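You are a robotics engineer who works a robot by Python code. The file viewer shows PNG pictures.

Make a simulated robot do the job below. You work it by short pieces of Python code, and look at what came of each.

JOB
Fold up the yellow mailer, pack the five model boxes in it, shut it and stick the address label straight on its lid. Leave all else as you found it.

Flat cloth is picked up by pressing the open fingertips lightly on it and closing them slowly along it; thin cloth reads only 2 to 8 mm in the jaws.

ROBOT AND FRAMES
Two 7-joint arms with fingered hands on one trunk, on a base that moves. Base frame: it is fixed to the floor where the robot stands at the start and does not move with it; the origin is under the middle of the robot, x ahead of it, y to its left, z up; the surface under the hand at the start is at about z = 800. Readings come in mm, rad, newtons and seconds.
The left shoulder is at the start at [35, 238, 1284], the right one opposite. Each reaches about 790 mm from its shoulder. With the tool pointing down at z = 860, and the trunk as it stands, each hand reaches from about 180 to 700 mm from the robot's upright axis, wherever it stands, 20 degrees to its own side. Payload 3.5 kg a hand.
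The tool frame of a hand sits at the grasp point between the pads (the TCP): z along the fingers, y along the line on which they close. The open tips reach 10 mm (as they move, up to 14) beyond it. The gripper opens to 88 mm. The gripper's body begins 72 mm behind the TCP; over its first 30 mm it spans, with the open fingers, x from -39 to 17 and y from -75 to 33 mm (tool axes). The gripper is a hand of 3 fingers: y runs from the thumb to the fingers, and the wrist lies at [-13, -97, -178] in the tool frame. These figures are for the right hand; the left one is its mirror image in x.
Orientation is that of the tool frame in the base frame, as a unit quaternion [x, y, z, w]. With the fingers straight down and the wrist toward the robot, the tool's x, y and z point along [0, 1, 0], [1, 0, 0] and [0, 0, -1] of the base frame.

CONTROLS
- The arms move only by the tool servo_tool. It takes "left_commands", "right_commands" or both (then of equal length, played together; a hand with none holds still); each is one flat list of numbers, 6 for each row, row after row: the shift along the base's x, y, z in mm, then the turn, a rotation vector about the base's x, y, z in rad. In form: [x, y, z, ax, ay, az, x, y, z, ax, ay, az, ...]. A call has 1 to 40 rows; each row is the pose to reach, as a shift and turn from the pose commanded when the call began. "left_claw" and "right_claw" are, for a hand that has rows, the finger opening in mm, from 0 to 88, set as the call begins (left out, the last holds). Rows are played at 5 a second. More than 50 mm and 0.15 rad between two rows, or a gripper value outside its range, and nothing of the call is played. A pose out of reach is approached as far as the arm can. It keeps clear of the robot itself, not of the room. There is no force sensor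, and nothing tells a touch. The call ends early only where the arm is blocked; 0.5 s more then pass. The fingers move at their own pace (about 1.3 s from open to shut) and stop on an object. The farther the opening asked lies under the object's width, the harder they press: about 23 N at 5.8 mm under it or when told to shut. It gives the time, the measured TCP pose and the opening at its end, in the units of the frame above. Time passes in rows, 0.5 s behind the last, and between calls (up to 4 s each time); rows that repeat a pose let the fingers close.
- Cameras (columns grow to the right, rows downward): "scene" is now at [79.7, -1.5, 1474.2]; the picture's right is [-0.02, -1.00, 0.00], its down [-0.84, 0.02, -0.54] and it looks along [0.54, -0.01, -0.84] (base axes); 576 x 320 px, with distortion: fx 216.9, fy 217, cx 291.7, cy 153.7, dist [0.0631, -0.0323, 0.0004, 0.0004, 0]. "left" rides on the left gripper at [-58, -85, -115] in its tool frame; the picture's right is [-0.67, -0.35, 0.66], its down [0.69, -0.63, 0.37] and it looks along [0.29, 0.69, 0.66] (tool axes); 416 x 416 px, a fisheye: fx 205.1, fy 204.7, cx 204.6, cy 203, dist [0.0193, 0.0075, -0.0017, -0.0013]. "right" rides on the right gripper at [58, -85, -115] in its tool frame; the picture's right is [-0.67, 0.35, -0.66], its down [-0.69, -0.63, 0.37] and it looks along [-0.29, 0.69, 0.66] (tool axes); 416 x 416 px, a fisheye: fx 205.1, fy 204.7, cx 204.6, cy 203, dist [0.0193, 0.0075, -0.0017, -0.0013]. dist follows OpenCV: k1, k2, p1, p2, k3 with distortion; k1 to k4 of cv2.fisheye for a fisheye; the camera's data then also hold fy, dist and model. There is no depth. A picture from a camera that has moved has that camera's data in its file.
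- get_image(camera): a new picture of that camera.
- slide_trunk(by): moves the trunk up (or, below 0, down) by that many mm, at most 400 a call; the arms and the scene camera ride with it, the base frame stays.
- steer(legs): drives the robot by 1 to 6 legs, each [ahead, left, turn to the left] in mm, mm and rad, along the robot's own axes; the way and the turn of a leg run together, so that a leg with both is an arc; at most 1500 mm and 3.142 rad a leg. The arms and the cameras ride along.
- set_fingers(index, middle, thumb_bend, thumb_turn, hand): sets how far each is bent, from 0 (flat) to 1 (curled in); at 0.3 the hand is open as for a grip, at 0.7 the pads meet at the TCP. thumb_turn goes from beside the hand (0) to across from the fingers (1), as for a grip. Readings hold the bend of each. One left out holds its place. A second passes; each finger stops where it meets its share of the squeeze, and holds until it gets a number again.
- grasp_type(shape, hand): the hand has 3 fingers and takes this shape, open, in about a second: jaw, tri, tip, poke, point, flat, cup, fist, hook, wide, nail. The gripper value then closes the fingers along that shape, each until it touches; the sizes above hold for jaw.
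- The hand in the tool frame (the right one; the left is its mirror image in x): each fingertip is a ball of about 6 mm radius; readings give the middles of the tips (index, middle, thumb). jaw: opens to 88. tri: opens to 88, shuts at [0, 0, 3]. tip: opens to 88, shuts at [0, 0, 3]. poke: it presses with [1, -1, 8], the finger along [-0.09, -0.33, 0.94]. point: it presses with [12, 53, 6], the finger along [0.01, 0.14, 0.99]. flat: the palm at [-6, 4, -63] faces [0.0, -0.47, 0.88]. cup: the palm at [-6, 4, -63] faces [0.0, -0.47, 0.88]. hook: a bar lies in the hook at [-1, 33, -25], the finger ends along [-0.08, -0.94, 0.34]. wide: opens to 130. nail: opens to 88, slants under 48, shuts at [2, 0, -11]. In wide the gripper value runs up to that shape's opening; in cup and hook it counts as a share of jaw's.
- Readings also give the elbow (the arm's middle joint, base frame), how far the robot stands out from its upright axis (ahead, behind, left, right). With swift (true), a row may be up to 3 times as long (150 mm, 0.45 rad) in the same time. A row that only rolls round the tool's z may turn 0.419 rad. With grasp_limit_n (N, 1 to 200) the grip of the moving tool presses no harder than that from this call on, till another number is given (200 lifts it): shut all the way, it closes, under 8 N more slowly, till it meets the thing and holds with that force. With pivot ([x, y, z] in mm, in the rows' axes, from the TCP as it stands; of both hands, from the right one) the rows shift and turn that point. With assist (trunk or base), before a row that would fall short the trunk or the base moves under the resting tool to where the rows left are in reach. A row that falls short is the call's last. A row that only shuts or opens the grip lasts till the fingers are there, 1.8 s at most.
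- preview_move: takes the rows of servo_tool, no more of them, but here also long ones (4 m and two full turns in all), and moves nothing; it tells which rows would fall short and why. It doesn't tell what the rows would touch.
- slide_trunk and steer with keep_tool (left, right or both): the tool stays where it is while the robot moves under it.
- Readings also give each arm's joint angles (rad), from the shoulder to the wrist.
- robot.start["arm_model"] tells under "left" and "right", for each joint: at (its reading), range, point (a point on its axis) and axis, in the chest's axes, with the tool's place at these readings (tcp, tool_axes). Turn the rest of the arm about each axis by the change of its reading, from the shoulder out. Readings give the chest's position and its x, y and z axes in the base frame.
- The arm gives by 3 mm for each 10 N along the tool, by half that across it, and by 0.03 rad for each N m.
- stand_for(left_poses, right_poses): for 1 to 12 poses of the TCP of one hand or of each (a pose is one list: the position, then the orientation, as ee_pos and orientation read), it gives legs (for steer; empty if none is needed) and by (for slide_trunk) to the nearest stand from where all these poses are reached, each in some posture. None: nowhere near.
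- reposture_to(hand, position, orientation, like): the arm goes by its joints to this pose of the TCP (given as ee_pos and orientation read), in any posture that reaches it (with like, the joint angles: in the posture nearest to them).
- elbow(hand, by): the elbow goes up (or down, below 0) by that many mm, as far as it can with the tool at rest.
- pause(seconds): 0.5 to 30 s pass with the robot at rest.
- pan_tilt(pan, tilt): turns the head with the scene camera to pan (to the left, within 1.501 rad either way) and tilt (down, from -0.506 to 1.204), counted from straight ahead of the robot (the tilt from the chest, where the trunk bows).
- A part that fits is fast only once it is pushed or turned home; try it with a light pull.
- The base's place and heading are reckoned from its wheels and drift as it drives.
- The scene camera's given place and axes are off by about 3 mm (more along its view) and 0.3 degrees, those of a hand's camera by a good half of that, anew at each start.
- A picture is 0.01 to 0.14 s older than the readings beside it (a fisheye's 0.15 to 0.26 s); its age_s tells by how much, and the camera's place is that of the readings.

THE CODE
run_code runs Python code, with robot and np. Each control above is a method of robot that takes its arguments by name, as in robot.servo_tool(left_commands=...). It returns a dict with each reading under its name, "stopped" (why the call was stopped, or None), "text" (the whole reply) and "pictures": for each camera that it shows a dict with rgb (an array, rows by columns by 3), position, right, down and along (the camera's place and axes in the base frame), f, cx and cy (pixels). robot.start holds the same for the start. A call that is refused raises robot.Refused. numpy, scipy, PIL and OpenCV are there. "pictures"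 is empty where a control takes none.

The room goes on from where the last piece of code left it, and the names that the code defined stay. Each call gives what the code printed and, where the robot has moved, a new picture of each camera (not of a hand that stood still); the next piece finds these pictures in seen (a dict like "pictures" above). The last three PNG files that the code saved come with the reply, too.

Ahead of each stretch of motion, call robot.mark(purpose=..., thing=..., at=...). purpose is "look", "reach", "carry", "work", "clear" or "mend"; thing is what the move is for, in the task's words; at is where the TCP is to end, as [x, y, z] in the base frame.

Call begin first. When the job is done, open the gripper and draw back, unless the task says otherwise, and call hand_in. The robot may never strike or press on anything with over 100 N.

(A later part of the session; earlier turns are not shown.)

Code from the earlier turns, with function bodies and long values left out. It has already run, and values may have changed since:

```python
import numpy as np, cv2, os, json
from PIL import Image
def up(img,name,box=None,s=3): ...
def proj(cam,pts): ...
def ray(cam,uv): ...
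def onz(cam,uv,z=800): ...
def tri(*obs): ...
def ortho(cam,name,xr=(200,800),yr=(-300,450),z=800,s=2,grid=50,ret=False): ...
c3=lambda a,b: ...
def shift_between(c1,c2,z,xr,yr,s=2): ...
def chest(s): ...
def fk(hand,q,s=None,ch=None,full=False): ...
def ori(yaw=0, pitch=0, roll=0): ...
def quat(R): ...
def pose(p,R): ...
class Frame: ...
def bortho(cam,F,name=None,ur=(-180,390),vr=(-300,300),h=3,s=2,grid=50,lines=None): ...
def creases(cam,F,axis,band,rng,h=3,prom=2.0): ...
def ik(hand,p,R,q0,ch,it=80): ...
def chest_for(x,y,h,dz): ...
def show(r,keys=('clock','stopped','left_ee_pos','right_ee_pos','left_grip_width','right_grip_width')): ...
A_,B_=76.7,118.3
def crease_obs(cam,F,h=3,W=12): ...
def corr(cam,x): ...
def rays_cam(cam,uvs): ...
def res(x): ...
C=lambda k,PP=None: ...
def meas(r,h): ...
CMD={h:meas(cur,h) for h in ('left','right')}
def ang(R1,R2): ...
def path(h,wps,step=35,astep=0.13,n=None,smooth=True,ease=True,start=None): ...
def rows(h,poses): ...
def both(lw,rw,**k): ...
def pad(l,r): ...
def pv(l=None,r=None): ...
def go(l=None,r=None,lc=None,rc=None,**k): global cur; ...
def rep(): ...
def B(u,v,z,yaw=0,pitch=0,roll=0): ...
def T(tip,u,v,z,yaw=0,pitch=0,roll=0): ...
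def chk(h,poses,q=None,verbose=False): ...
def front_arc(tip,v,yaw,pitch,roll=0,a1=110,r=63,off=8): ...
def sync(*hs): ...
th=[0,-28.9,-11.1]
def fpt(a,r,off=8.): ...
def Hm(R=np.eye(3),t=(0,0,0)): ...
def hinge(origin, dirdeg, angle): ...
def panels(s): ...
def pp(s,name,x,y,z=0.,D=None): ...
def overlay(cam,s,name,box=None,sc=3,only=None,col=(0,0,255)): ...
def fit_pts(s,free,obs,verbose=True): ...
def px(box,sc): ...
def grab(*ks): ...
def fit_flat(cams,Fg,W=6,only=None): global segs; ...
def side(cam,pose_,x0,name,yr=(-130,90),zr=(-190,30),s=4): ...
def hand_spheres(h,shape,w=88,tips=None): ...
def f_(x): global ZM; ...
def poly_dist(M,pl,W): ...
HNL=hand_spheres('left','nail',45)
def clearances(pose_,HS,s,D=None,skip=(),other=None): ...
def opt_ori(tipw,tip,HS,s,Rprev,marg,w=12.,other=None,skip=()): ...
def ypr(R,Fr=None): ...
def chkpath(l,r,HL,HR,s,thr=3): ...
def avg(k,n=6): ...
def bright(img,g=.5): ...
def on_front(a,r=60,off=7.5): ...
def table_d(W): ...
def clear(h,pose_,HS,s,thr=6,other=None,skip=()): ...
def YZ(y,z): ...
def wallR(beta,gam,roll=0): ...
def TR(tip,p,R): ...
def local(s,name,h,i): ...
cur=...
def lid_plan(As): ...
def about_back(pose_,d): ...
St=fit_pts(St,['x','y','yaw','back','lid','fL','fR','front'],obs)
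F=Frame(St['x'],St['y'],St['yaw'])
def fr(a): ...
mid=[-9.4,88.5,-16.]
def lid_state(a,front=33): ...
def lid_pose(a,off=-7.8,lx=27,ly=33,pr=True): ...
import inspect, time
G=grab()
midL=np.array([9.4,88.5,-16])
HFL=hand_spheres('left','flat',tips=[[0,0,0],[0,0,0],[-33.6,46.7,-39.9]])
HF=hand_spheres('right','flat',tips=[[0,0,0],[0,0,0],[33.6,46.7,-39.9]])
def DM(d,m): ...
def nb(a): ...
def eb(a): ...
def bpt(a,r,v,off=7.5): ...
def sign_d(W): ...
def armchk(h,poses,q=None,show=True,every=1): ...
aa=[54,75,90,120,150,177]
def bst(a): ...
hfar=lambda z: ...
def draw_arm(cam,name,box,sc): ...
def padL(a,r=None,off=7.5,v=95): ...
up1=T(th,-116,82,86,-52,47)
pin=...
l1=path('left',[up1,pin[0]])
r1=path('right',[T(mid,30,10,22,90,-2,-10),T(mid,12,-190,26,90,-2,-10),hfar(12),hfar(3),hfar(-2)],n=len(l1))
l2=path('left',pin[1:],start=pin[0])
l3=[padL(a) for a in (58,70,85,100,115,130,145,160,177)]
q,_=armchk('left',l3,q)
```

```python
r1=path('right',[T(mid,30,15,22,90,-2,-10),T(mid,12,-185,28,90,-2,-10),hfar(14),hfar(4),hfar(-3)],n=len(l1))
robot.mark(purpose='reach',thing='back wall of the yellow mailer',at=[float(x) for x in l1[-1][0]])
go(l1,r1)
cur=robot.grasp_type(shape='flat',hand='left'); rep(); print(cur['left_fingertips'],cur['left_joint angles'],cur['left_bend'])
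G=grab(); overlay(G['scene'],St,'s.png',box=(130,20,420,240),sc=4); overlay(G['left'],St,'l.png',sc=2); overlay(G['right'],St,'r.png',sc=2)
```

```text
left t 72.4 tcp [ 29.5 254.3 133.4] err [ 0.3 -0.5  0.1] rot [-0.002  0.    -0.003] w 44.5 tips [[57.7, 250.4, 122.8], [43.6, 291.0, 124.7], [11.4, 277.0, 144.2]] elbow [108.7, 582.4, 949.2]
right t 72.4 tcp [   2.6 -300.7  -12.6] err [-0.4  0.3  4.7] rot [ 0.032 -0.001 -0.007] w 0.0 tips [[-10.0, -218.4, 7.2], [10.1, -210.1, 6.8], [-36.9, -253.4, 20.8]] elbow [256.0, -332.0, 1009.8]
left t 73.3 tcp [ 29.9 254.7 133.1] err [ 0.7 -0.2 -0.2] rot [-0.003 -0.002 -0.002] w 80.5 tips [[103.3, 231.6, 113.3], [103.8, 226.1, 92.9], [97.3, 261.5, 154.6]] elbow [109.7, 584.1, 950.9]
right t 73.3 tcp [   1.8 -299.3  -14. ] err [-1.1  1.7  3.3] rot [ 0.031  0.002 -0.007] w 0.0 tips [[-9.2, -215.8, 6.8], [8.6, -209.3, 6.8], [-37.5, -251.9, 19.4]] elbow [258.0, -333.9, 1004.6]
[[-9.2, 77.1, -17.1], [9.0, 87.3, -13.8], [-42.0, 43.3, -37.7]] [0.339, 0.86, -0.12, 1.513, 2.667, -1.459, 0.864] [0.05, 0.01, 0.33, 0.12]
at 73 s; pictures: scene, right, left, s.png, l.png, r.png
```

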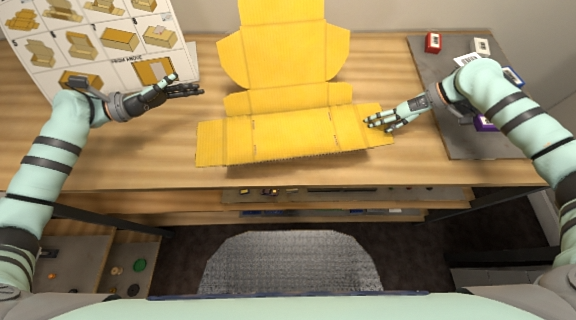

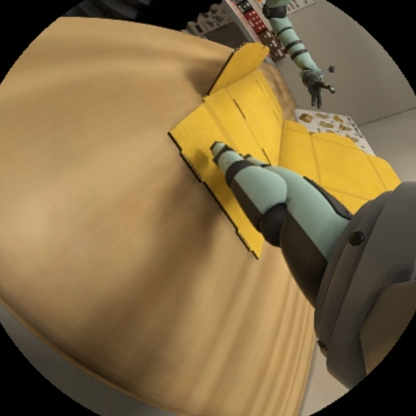

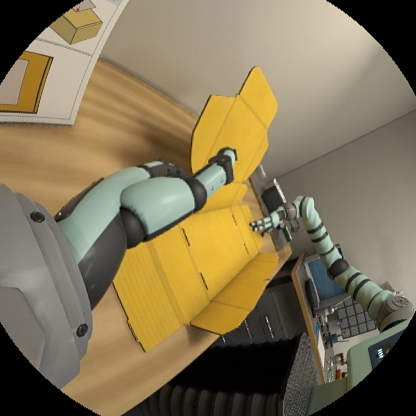

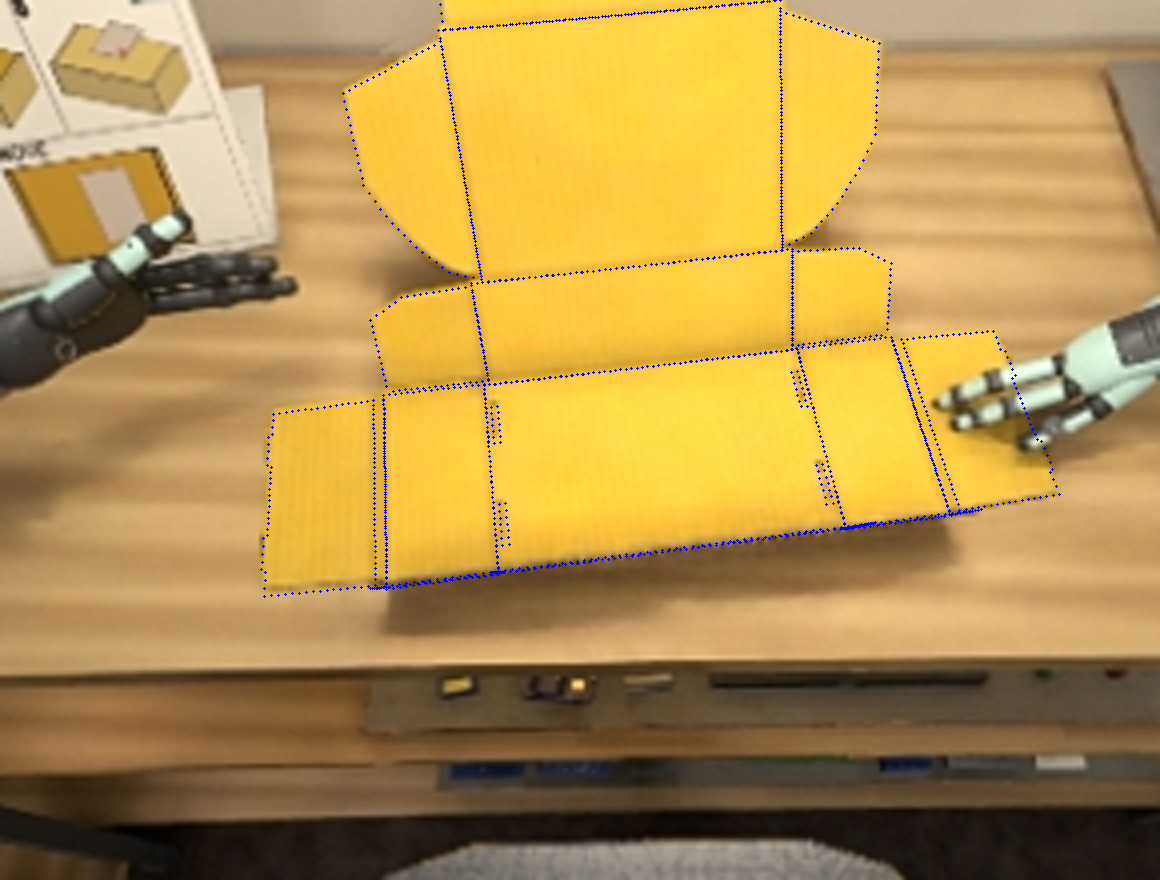

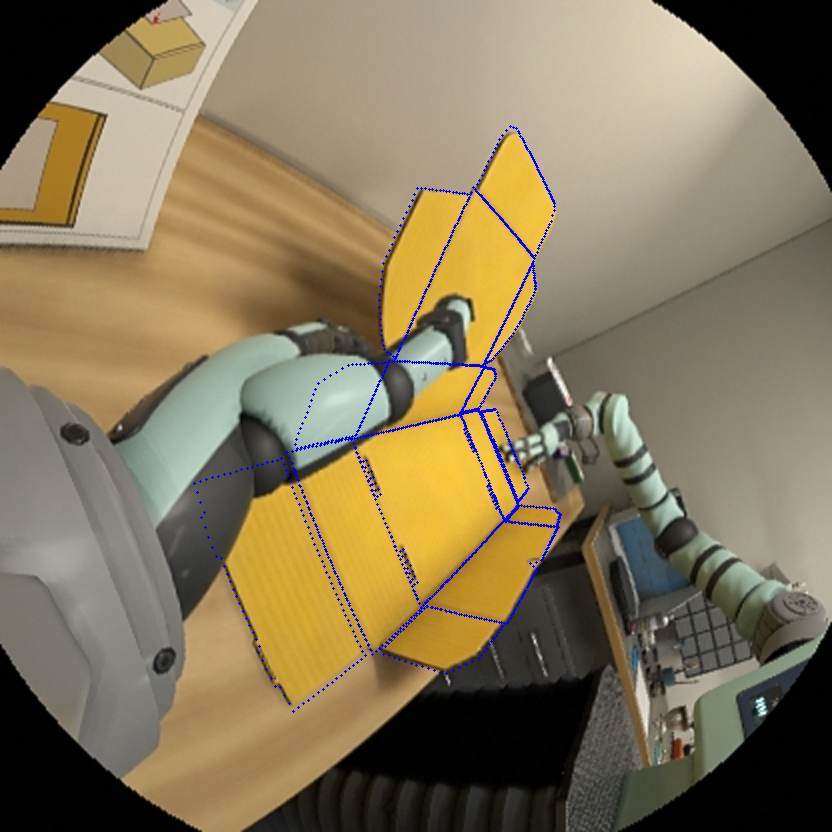

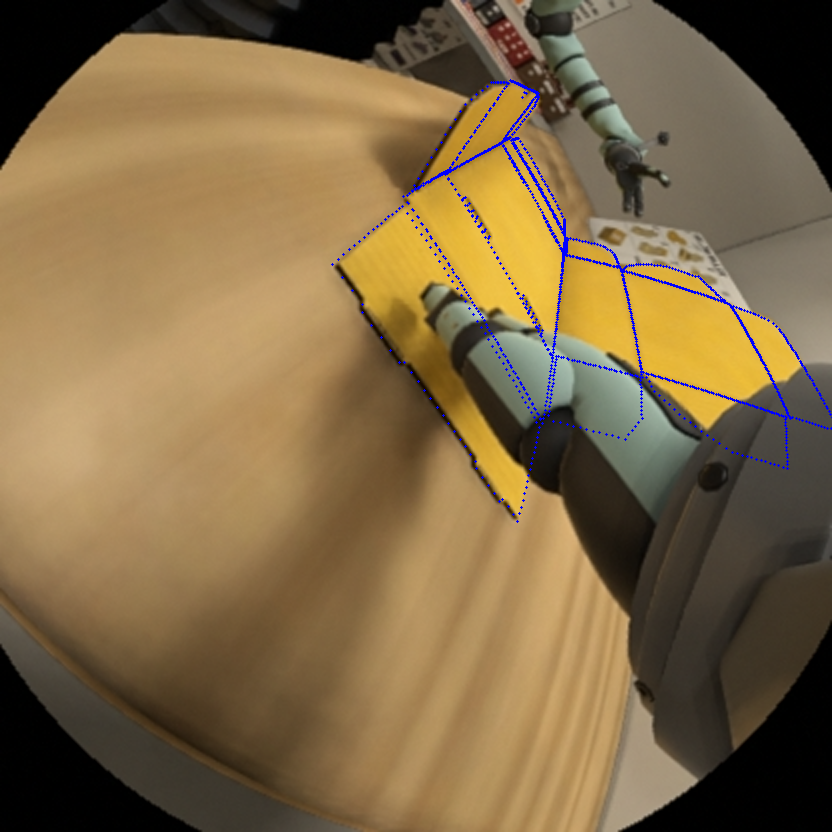

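```python
pin2=[TR(midL,[138,208,55],DM([.25,-.97,-.17],nb(42))),TR(midL,[138,150,48],DM([.12,-.97,-.16],nb(35))),TR(midL,[134,102,47],DM([.04,-.97,-.15],nb(34)))]
l2=path('left',pin2+[padL(a) for a in (60,70,80,90,100,110,120,135)],step=30,astep=.12); print(len(l2))
chkpath(l2[:11],None,HFL,HF,St,thr=3); q,o=armchk('left',l2,show=False); print(o.min(0),o.max(0))
t=pv(l2)
if 'short' not in t:
    robot.mark(purpose='work',thing='back wall of the yellow mailer',at=[float(x) for x in l2[-1][0]])
    go(l2); print(cur['left_fingertips'],cur['left_joint angles'],cur['left_bend'])
    G=grab(); s1=bst(135); overlay(G['scene'],s1,'s.png',box=(130,20,420,240),sc=4); overlay(G['left'],s1,'l.png',sc=2); overlay(G['right'],s1,'r.png',sc=2)
```

```text
22
  row 9 L {'th1-fL-': 0.3, 'mi0-eBL-': 0.8, 'mi1-eBL-': 2.5, 'th2-fL-': 2.9} R {}
  row 10 L {'ix0-fL-': -8.0, 'ix1-fL-': -7.0, 'mi2-back+': -6.0, 'mi1-eBL+': -5.9, 'mi1-back+': -5.7, 'mi0-eBL+': -5.7, 'ix2-fL-': -5.6, 'ix2-lid-': -5.4, 'mi2-eBL+': -4.9, 'th2-fL+': -4.6, 'th1-fL+': -1.9, 'ix1-lid-': -1.3, 'palm-eBL+': 2.2} R {}
  row 11 L {'ix0-fL+': -2.5, 'ix1-fL+': -2.1, 'ix2-lid+': -1.2, 'ix2-fL+': -1.1, 'mi0-eBL+': -0.6, 'mi1-back+': -0.1, 'mi1-eBL+': -0.1, 'ix1-lid+': -0.0, 'mi2-back+': 0.2, 'mi2-eBL+': 0.9} R {}
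[9.95576001e-04 2.10101104e+01 3.83409603e+01 4.67388001e+02] [2.00816719e-01 9.04559617e+01 1.17796898e+02 5.60619952e+02]
preview: every row is in reach
left fingertips at the last pose, as now bent (base frame): [[471.0, 243.0, 860.0], [483.0, 240.0, 842.0], [447.0, 266.0, 899.0]]
left t 78.2 tcp [-18.8 158.5  44.9] err [ 1.7 -0.1  0.1] rot [-0.001  0.004 -0.   ] w 0.0 tips [[34.4, 98.1, 63.1], [45.6, 94.1, 45.2], [18.9, 127.6, 94.4]] elbow [170.8, 426.4, 875.0]
right t 78.2 tcp [   2.6 -299.2  -11.4] err [-0.4  1.8  5.9] rot [ 0.042 -0.004 -0.002] w 0.0 tips [[-9.7, -218.3, 7.1], [9.6, -209.0, 8.0], [-37.2, -252.5, 22.3]] elbow [257.7, -332.7, 1008.6]
[[-9.9, 79.5, -19.5], [9.0, 89.2, -15.9], [-34.2, 46.2, -39.0]] [0.492, 0.22, 0.176, 1.51, 2.231, -2.367, 0.726] [0.0, 0.0, 0.32, 0.0]
at 78 s; pictures: scene, left, s.png, l.png, r.png
```

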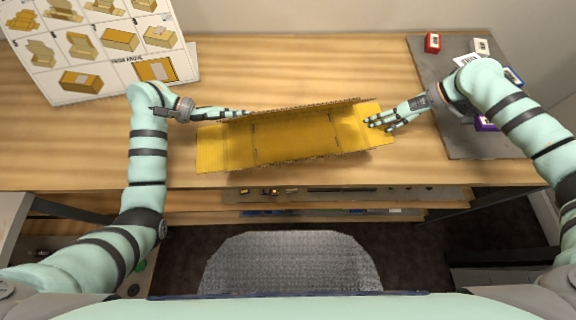

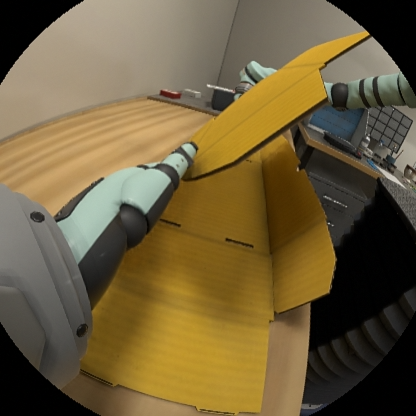

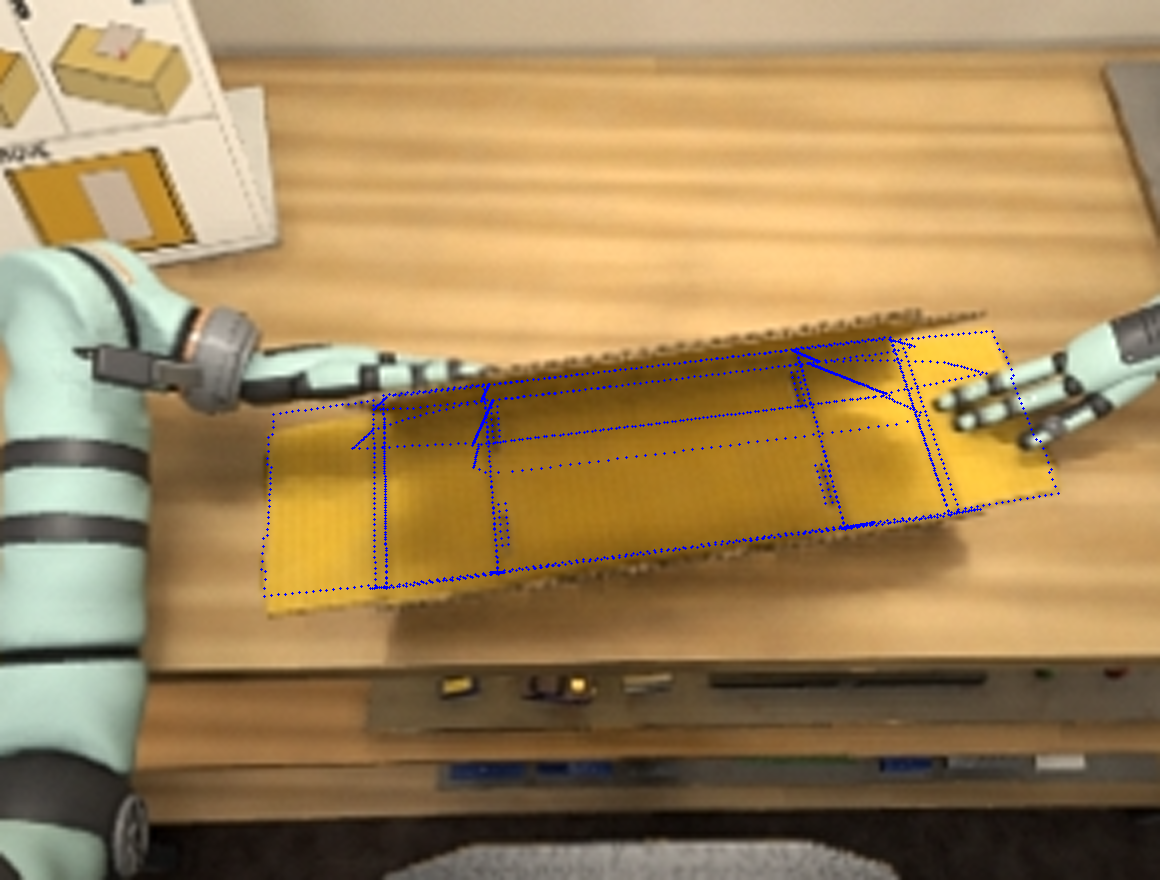

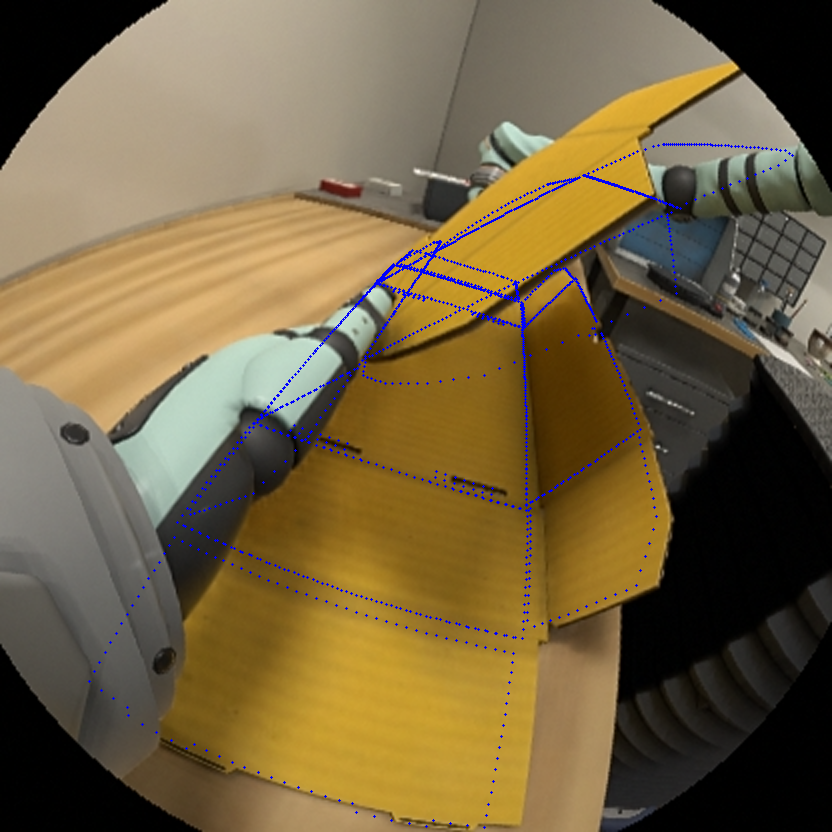

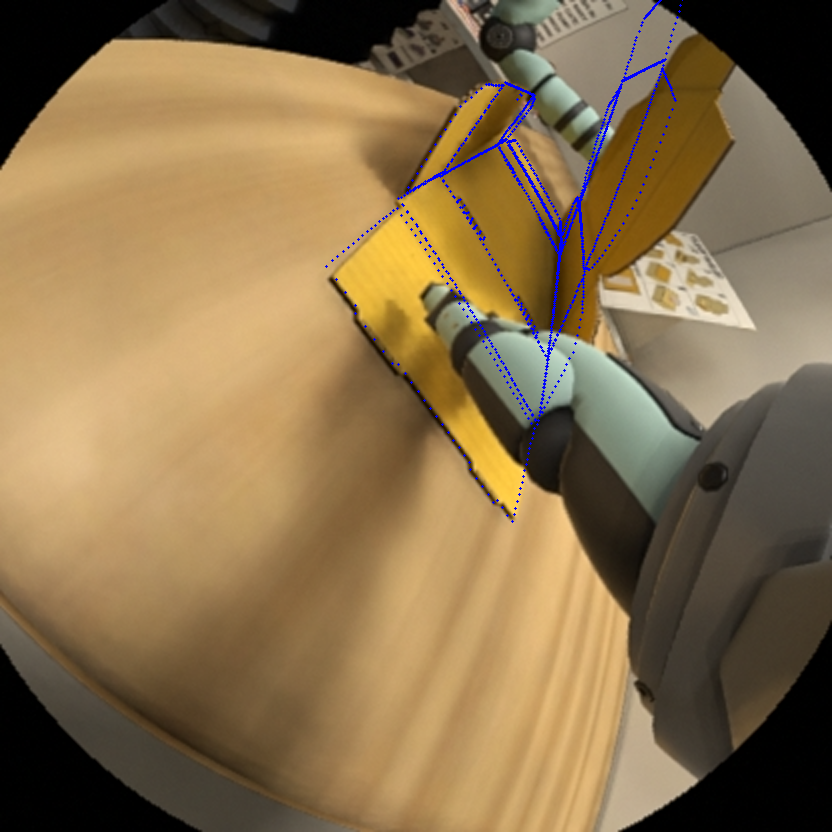

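```python
def projx(cam,W):
    p=np.asarray(W,float)-cam['position']; x=p@cam['right']; y=p@cam['down']; z=p@cam['along']; d=cam['dist']
    if cam['model']=='fisheye':
        r=np.hypot(x,y); t=np.arctan2(r,z); tc=np.minimum(t,1.4); td=t*(1+d[0]*tc**2+d[1]*tc**4+d[2]*tc**6+d[3]*tc**8); s=td/np.maximum(r,1e-9)
        return np.stack([cam['f']*x*s+cam['cx'],cam['fy']*y*s+cam['cy']],-1)
    z=np.maximum(z,20); a=x/z; b=y/z; r2=np.minimum(a*a+b*b,2.6); k=1+d[0]*r2+d[1]*r2**2
    return np.stack([cam['f']*(a*k+2*d[2]*a*b+d[3]*(r2+2*a*a))+cam['cx'],cam['fy']*(b*k+d[2]*(r2+2*b*b)+2*d[3]*a*b)+cam['cy']],-1)
_den={}
def dense(k,pl):
    if k not in _den:
        P_=np.array(list(pl)+[pl[0]],float); _den[k]=np.concatenate([a+(b-a)*np.linspace(0,1,max(1,int(np.linalg.norm(b-a)/12))+1)[:-1,None] for a,b in zip(P_,P_[1:])])
    return _den[k]
def render(cam,D,ss=3):
    H,W_=cam['rgb'].shape[:2]; im=np.zeros((H*ss,W_*ss),np.uint8)
    for k,(M,pl) in D.items():
        q=dense(k,pl)
        for z in (-1.,1.):
            uv=projx(cam,(np.c_[q,np.full(len(q),z),np.ones(len(q))]@M.T)[:,:3]); cv2.fillPoly(im,[np.round(((uv+.5)*ss-.5)*16).astype(np.int32)],255,cv2.LINE_8,4)
    return cv2.resize(im,(W_,H),interpolation=cv2.INTER_AREA).astype(np.float32)/255
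def yellow(img):
    f=img.astype(np.float32); y=(f[...,1]-f[...,2])/(f[...,0]+6); return np.clip((y-.37)/.12,0,1)*(f[...,0]>f[...,1])*(f[...,0]>25)
def hs_now(h):
    sh=cur[h+'_shape']; tp=np.array(cur[h+'_fingertips'],float)
    if sh in('flat',): return hand_spheres(h,'flat',tips=tp)
    return hand_spheres(h,sh if sh in('jaw','nail') else 'jaw',float(np.clip(cur[h+'_grip_width'],5,100)))
def occl(cam,m=9):
    H,W_=cam['rgb'].shape[:2]; im=np.zeros((H,W_),np.uint8)
    for h in ('left','right'):
        p,R=meas(cur,h); Pn,Rd,Nm=hs_now(h); W=Pn@R.T+p; _,_,pts,_=fk(h,np.array(cur[h+'_joint angles']),ch=chest(cur),full=True)
        tp=np.array(cur[h+'_fingertips'])@R.T+p
        W=np.r_[W,tp,pts[3]+(pts[5]-pts[3])*np.linspace(0,1,15)[:,None]]; Rd=np.r_[Rd,[8]*3,[50]*15]; d=np.linalg.norm(W-cam['position'],axis=1); z=(W-cam['position'])@cam['along']
        for uv,r,di,zi in zip(projx(cam,W),Rd,d,z):
            if di>r+m+5 and zi>-.1*di: cv2.circle(im,(int(uv[0]),int(uv[1])),int(cam['f']*np.arcsin((r+m)/di)*1.25)+1,1,-1)
    return im>0
def sfit(s,free,G,prior=None,verbose=True,sigs=(3,1.2),ext=None):
    s=dict(s); data=[]
    for k,cam in G.items():
        Y=yellow(cam['rgb']); H,W_=Y.shape; w=np.ones_like(Y); w[occl(cam)&(Y<.9)]=0
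        if cam['model']=='fisheye':
            yy,xx=np.mgrid[:H,:W_]; w[np.hypot(xx-cam['cx'],yy-cam['cy'])>215]=0
        near=cv2.dilate((render(cam,panels(s),1)>0).astype(np.uint8),np.ones((41,41)))>0; w*=near
        data.append((cam,Y,w,near))
    x0=np.array([s[k] for k in free],float); x=x0.copy(); pw=np.array([(prior or {}).get(k,.03) for k in free])
    for sg in sigs:
        def f(x):
            t=dict(s); t.update(zip(free,x)); D=panels(t)
            return np.concatenate([cv2.GaussianBlur((render(c,D,2)-Y)*w,(0,0),sg)[n][::2]*(2 if c['model']!='fisheye' else 1) for c,Y,w,n in data]+[pw*(x-x0)])
        for it in range(7):
            r=f(x); J=np.array([(f(x+e*.6)-f(x-e*.6))/1.2 for e in np.eye(len(x))]).T; dx=-np.linalg.solve(J.T@J+1e-3*np.eye(len(x)),J.T@r)
            c0=r@r; best=0
            for a in (2,1,.5):
                r2=f(x+a*dx)
                if r2@r2<c0: c0=r2@r2; best=a
            x=x+best*dx
            if np.abs(best*dx).max()<.08: break
    s.update(zip(free,map(float,x)))
    if verbose: print({k:round(s[k],1) for k in free},'cost',round(float(c0),1))
    return s
def views(G,s,box=(130,20,420,240),sc=4):
    for k,n in (('scene','s.png'),('left','l.png'),('right','r.png')):
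        if k in G: overlay(G[k],s,n,box=box if k=='scene' else None,sc=sc if k=='scene' else 2)
t0=time.time(); s1=bst(125); s1.update(yaw=14); s1=sfit(s1,['x','y','yaw','dz','ry','back','lid','front'],G); print(time.time()-t0); views(G,s1)
print(local(s1,'back','left',1),local(s1,'back','left',0))
```

```text
{'x': 459.3, 'y': 139.9, 'yaw': 14.0, 'dz': -1.3, 'ry': 1.4, 'back': 125.5, 'lid': 1.5, 'front': 65.9} cost 475.3
4.672457456588745
[52.8 92.2 -5.7] [73.9 96.5 -6.6]
at 78 s; pictures: s.png, l.png, r.png
```

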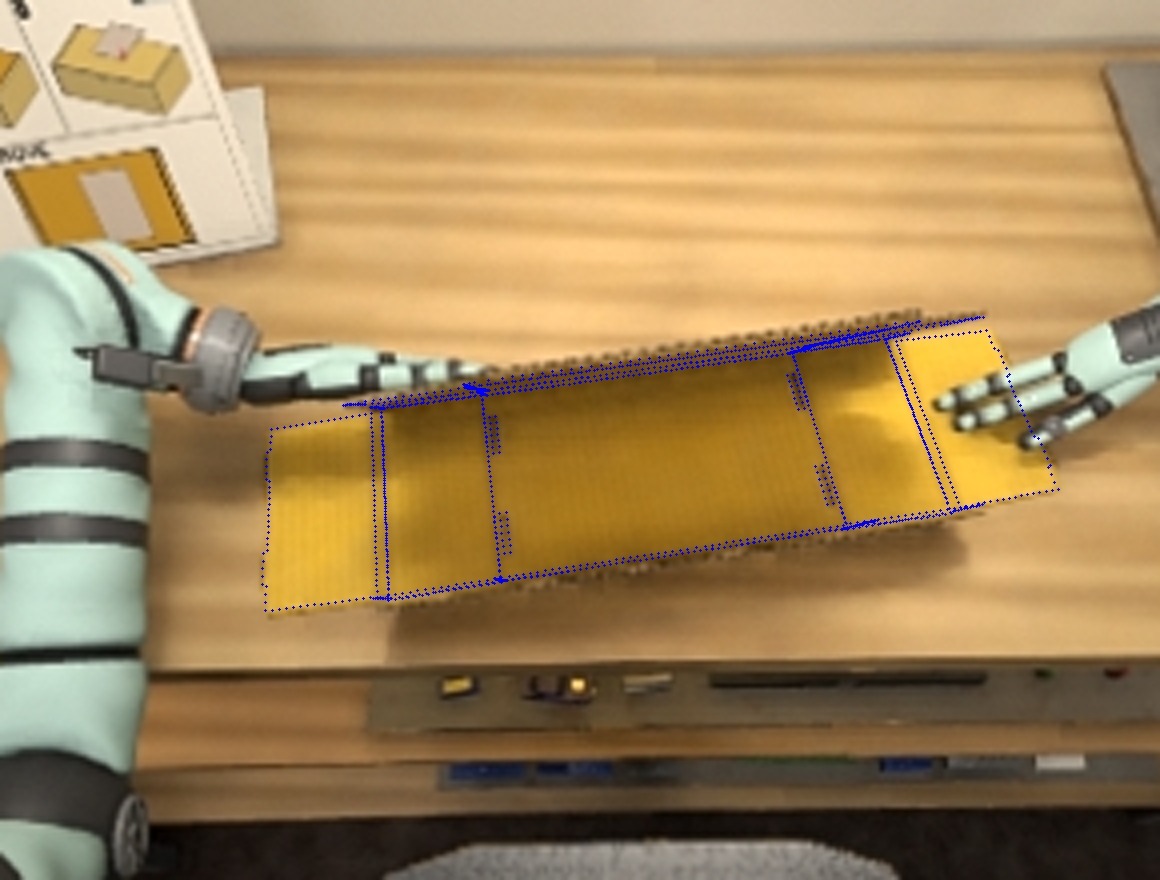

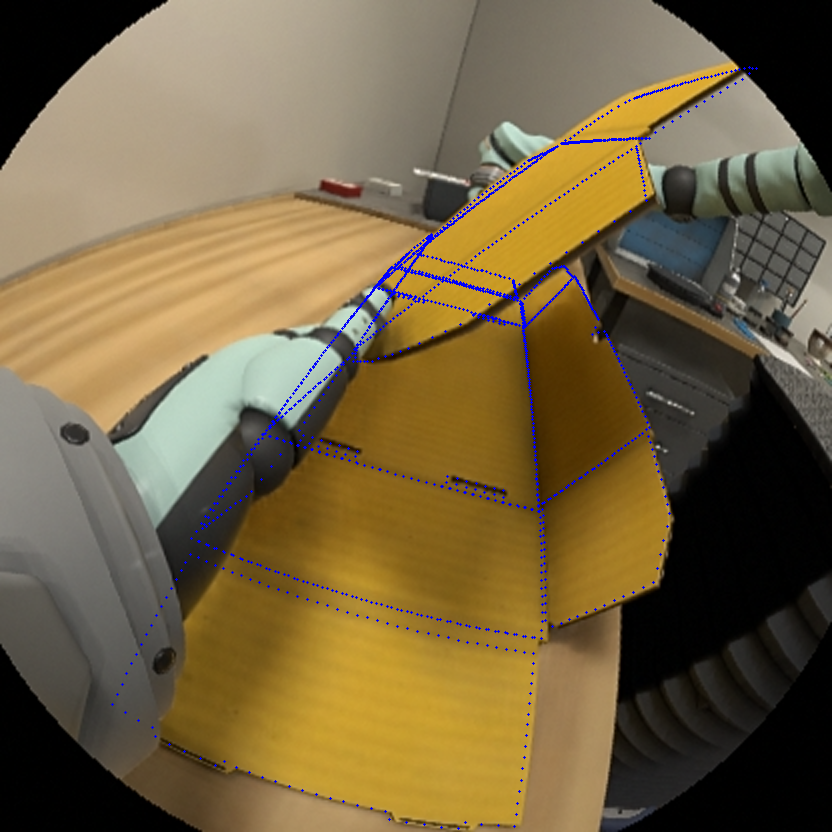

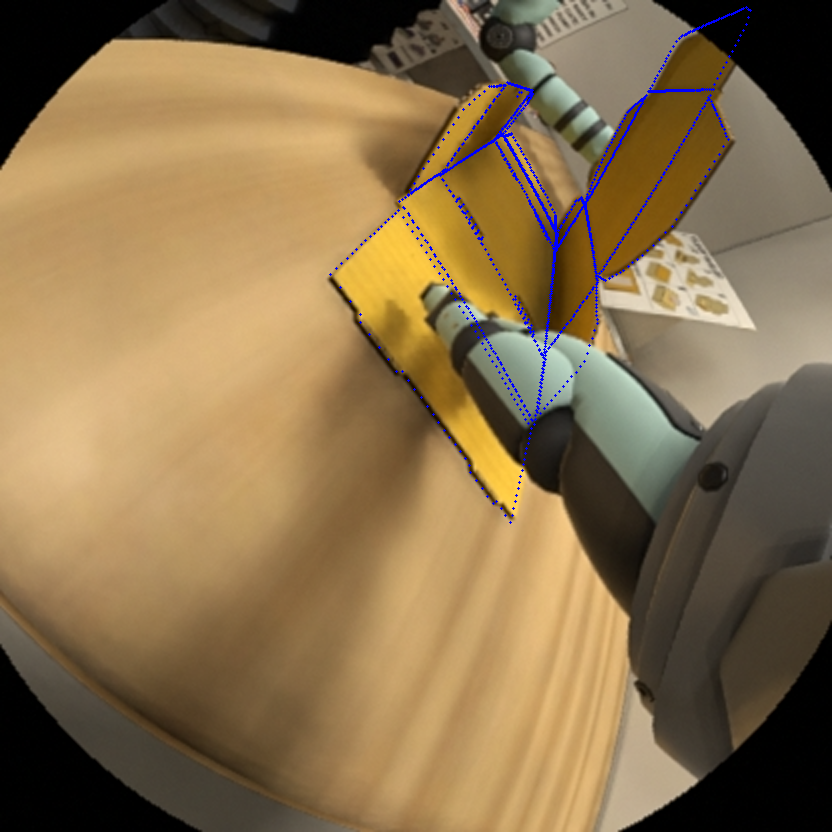

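```python
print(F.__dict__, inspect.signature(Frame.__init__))
def setF(s):
    global F
    F=Frame(s['x'],s['y'],s['yaw'])
    assert abs(np.degrees(np.arctan2(F.R[1,0],F.R[0,0]))-s['yaw'])<.01
St.update(x=458.6,y=139.8,yaw=14.0); setF(St)
def padL2(a,r=53,v=93):
    b=min(a,177); d=[np.interp(b,aa,[.02,-.09,-.14,-.06,.10,.2]),-.97,np.interp(b,aa,[-.15,-.14,-.16,-.28,-.42,-.52])]
    return TR(midL,bpt(a,r,v,7.0),DM(d,nb(b-np.interp(b,[54,120,177],[20,18,12]))))
l3=path('left',[padL2(a) for a in (135,145,155,165,175,184)],n=11)
for a in (135,150,165,177): print(a,clear('left',padL2(a),HFL,bst(a),thr=4))
t=pv(l3)
if 'short' not in t:
    robot.mark(purpose='work',thing='back wall of the yellow mailer',at=[float(x) for x in l3[-1][0]])
    go(l3); print(cur['left_fingertips'],cur['left_joint angles'])
    G=grab(); s1=bst(175); s1=sfit(s1,['x','y','yaw','back','lid','front'],G); views(G,s1,box=(130,60,420,280))
```

```text
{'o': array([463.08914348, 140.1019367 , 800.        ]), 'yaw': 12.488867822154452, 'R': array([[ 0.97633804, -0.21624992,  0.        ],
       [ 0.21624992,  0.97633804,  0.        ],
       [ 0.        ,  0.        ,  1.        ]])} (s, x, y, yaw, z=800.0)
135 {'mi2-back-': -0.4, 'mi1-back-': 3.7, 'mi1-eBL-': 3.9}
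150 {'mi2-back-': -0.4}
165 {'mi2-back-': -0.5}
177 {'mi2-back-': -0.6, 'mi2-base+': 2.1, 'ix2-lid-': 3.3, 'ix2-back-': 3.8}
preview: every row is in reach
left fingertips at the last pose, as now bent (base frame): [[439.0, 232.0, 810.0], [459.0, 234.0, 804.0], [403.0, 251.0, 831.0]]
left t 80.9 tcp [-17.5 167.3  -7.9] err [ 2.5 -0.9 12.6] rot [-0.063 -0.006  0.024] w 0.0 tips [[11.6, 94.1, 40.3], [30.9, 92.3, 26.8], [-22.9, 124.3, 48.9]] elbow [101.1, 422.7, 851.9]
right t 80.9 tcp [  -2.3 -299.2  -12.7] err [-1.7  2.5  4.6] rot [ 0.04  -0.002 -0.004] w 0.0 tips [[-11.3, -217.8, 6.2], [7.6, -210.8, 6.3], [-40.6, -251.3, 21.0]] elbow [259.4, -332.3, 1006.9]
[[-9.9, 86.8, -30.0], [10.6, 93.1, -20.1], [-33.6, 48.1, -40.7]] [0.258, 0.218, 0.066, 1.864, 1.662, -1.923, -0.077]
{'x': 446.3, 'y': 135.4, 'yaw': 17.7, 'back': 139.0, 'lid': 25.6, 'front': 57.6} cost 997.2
at 81 s; pictures: scene, left, s.png, l.png, r.png
```

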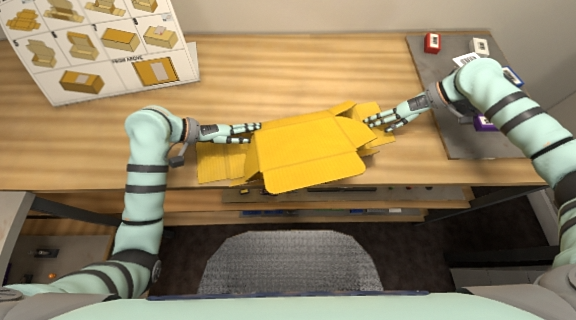

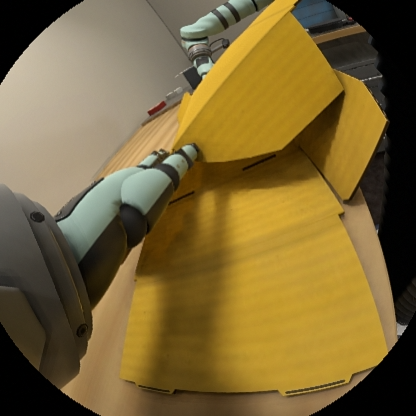

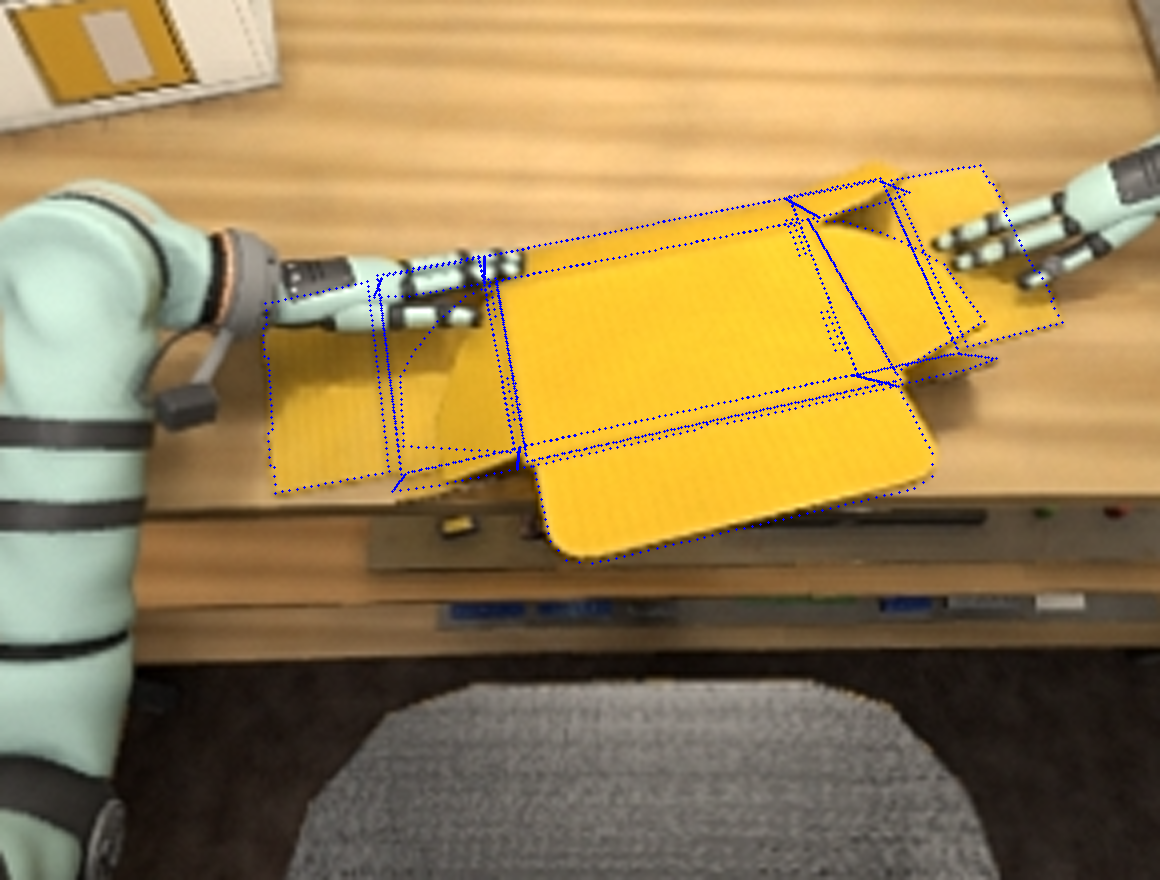

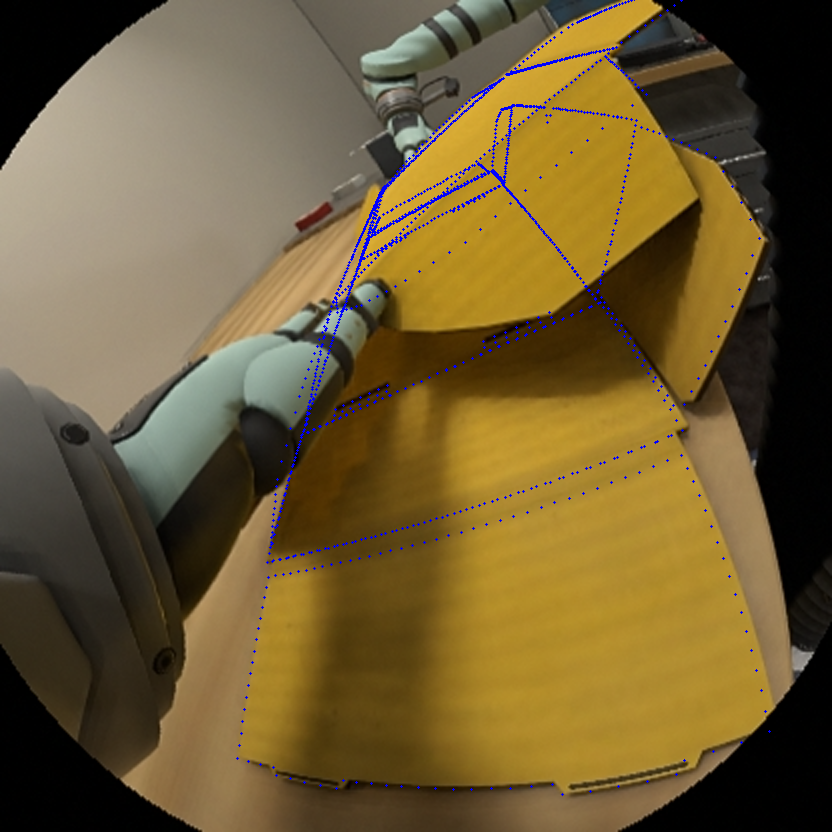

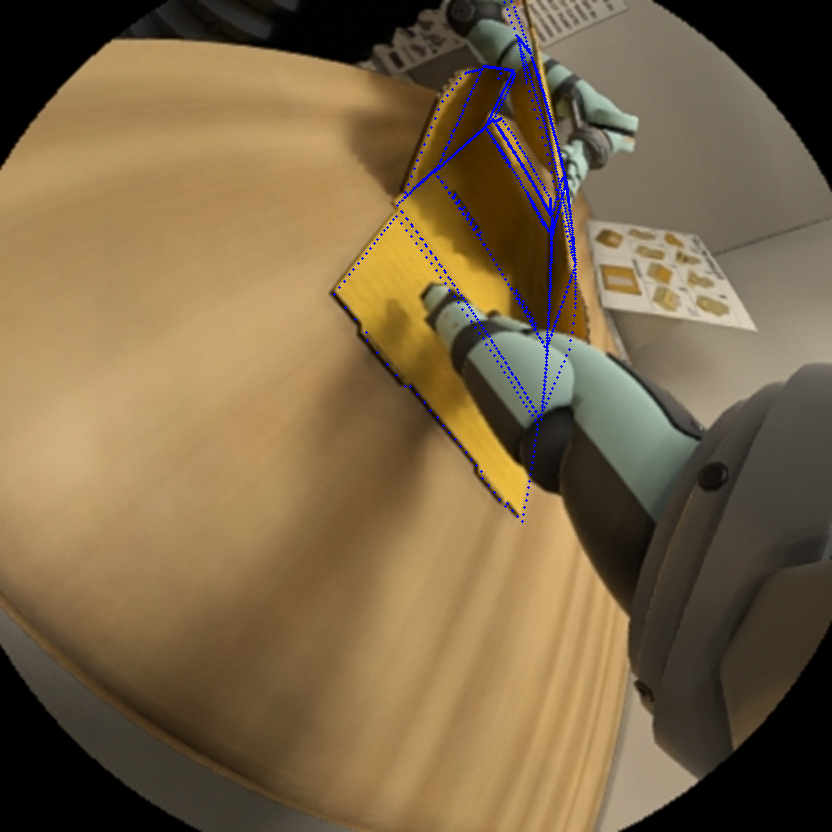

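```python
s1.update(fL=40,eBR=-20)
s1=sfit(s1,['x','y','yaw','dz','ry','back','lid','front','fL','fR','eBR','eFL','tuck'],G)
print(local(s1,'back','left',1),local(s1,'back','left',0),local(s1,'lid','left',0),local(s1,'fL','left',2))
up(G['scene']['rgb'],'a.png',box=(300,85,410,165),s=9); up(bright(G['right']['rgb'],.7),'b.png',box=(180,20,340,220),s=5); up(bright(G['left']['rgb'],.7),'c.png',box=(100,60,330,310),s=4)
```

```text
{'x': 445.5, 'y': 135.1, 'yaw': 17.7, 'dz': -1.6, 'ry': 0.3, 'back': 141.4, 'lid': 21.9, 'front': 59.2, 'fL': 33.4, 'fR': 1.4, 'eBR': -12.4, 'eFL': -1.3, 'tuck': -2.8} cost 459.0
[37.4 90.5 -5. ] [60.7 93.6 -3.4] [-12.7  93.6   1.4] [ 17.3 -20.8  -8.2]
at 81 s; pictures: a.png, b.png, c.png
```

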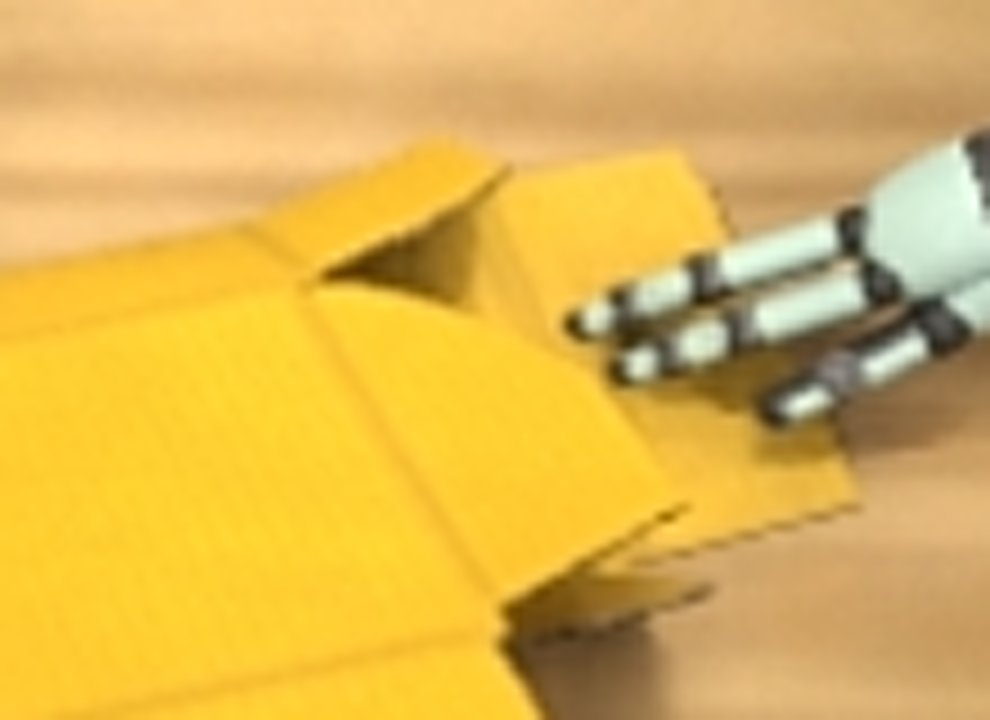

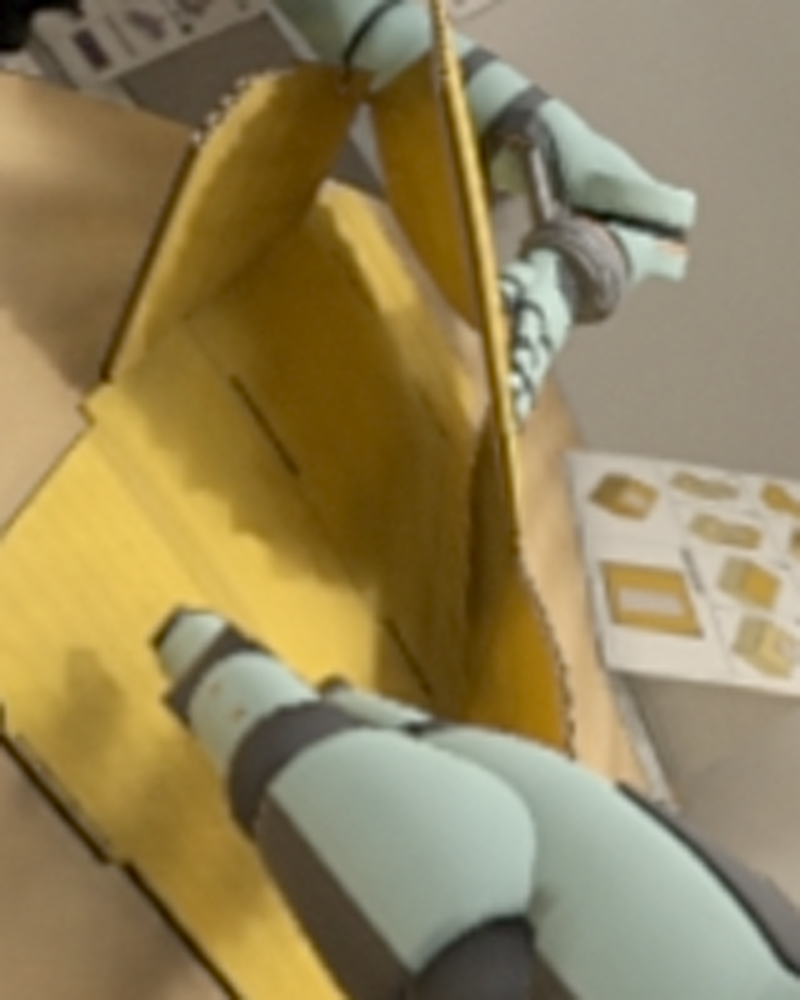

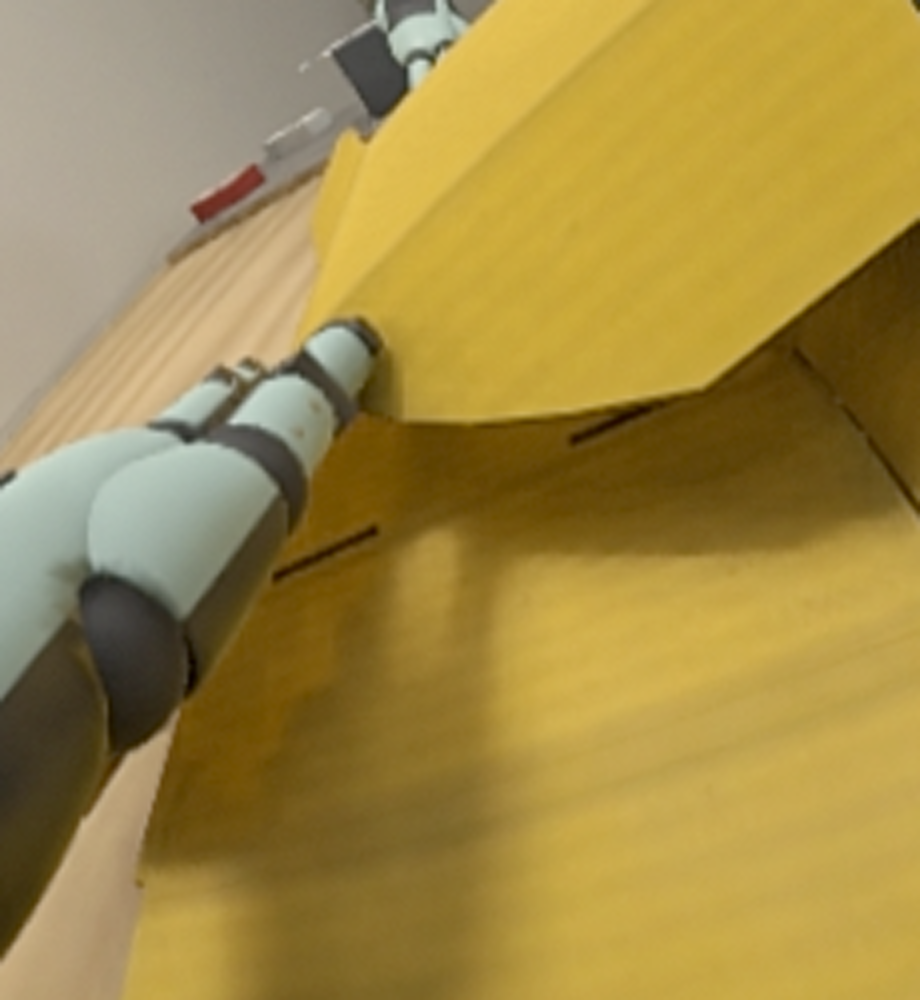

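```python
St.update(x=445.6,y=135.1,yaw=17.7); setF(St)
def padL3(a,r,off=7.,v=91):
    d=[np.interp(a,aa,[.0,-.09,-.14,-.06,.10,.2]),-.97,np.interp(a,aa,[-.17,-.16,-.17,-.28,-.42,-.52])]
    return TR(midL,bpt(a,r,v,off),DM(d,nb(a-np.interp(a,[54,120,177],[22,20,15]))))
wp=[padL3(a,r) for a,r in ((146,39),(135,42),(120,45),(105,48),(90,51),(75,54))]+[padL3(62,57,10)]
l4=path('left',wp,n=19); q,o=armchk('left',l4,show=False); print(o.min(0),o.max(0))
t=pv(l4)
if 'short' not in t:
    robot.mark(purpose='work',thing='back wall of the yellow mailer',at=[float(x) for x in l4[-1][0]])
    go(l4)
    G=grab(); s1=dict(St); s1.update(back=64,lid=7,fL=15,front=65); s1=sfit(s1,['x','y','yaw','back','lid','front','fL','fR','eBR','eBL','tuck'],G); views(G,s1)
    print(local(s1,'back','left',1),clear('left',meas(cur,'left'),HFL,s1))
```

```text
[1.28561071e-03 2.46125087e+01 8.76556701e+01 4.03152536e+02] [1.97936268e-01 5.41368379e+01 1.98475305e+02 5.20705201e+02]
preview: every row is in reach
left fingertips at the last pose, as now bent (base frame): [[544.0, 269.0, 853.0], [529.0, 256.0, 843.0], [541.0, 301.0, 888.0]]
left t 85.6 tcp [ 78.4 142.4 113.5] err [-0.1 -0.7  0.6] rot [-0.006  0.003 -0.007] w 0.0 tips [[126.3, 95.8, 62.0], [112.8, 89.5, 48.2], [143.1, 129.7, 87.6]] elbow [184.4, 483.7, 903.0]
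right t 85.6 tcp [  -7.5 -297.3  -11.7] err [-1.4  3.3  5.6] rot [ 0.041 -0.005  0.002] w 0.0 tips [[-13.6, -216.8, 6.5], [7.1, -209.4, 6.4], [-43.0, -247.2, 22.0]] elbow [258.9, -334.7, 1005.2]
{'x': 408.8, 'y': 117.9, 'yaw': 28.5, 'back': 62.7, 'lid': 14.3, 'front': 58.4, 'fL': 28.7, 'fR': 33.5, 'eBR': 5.1, 'eBL': 12.5, 'tuck': 20.7} cost 1025.6
[ 83.4  64.4 -59.8] {}
at 86 s; pictures: scene, left, s.png, l.png, r.png
```

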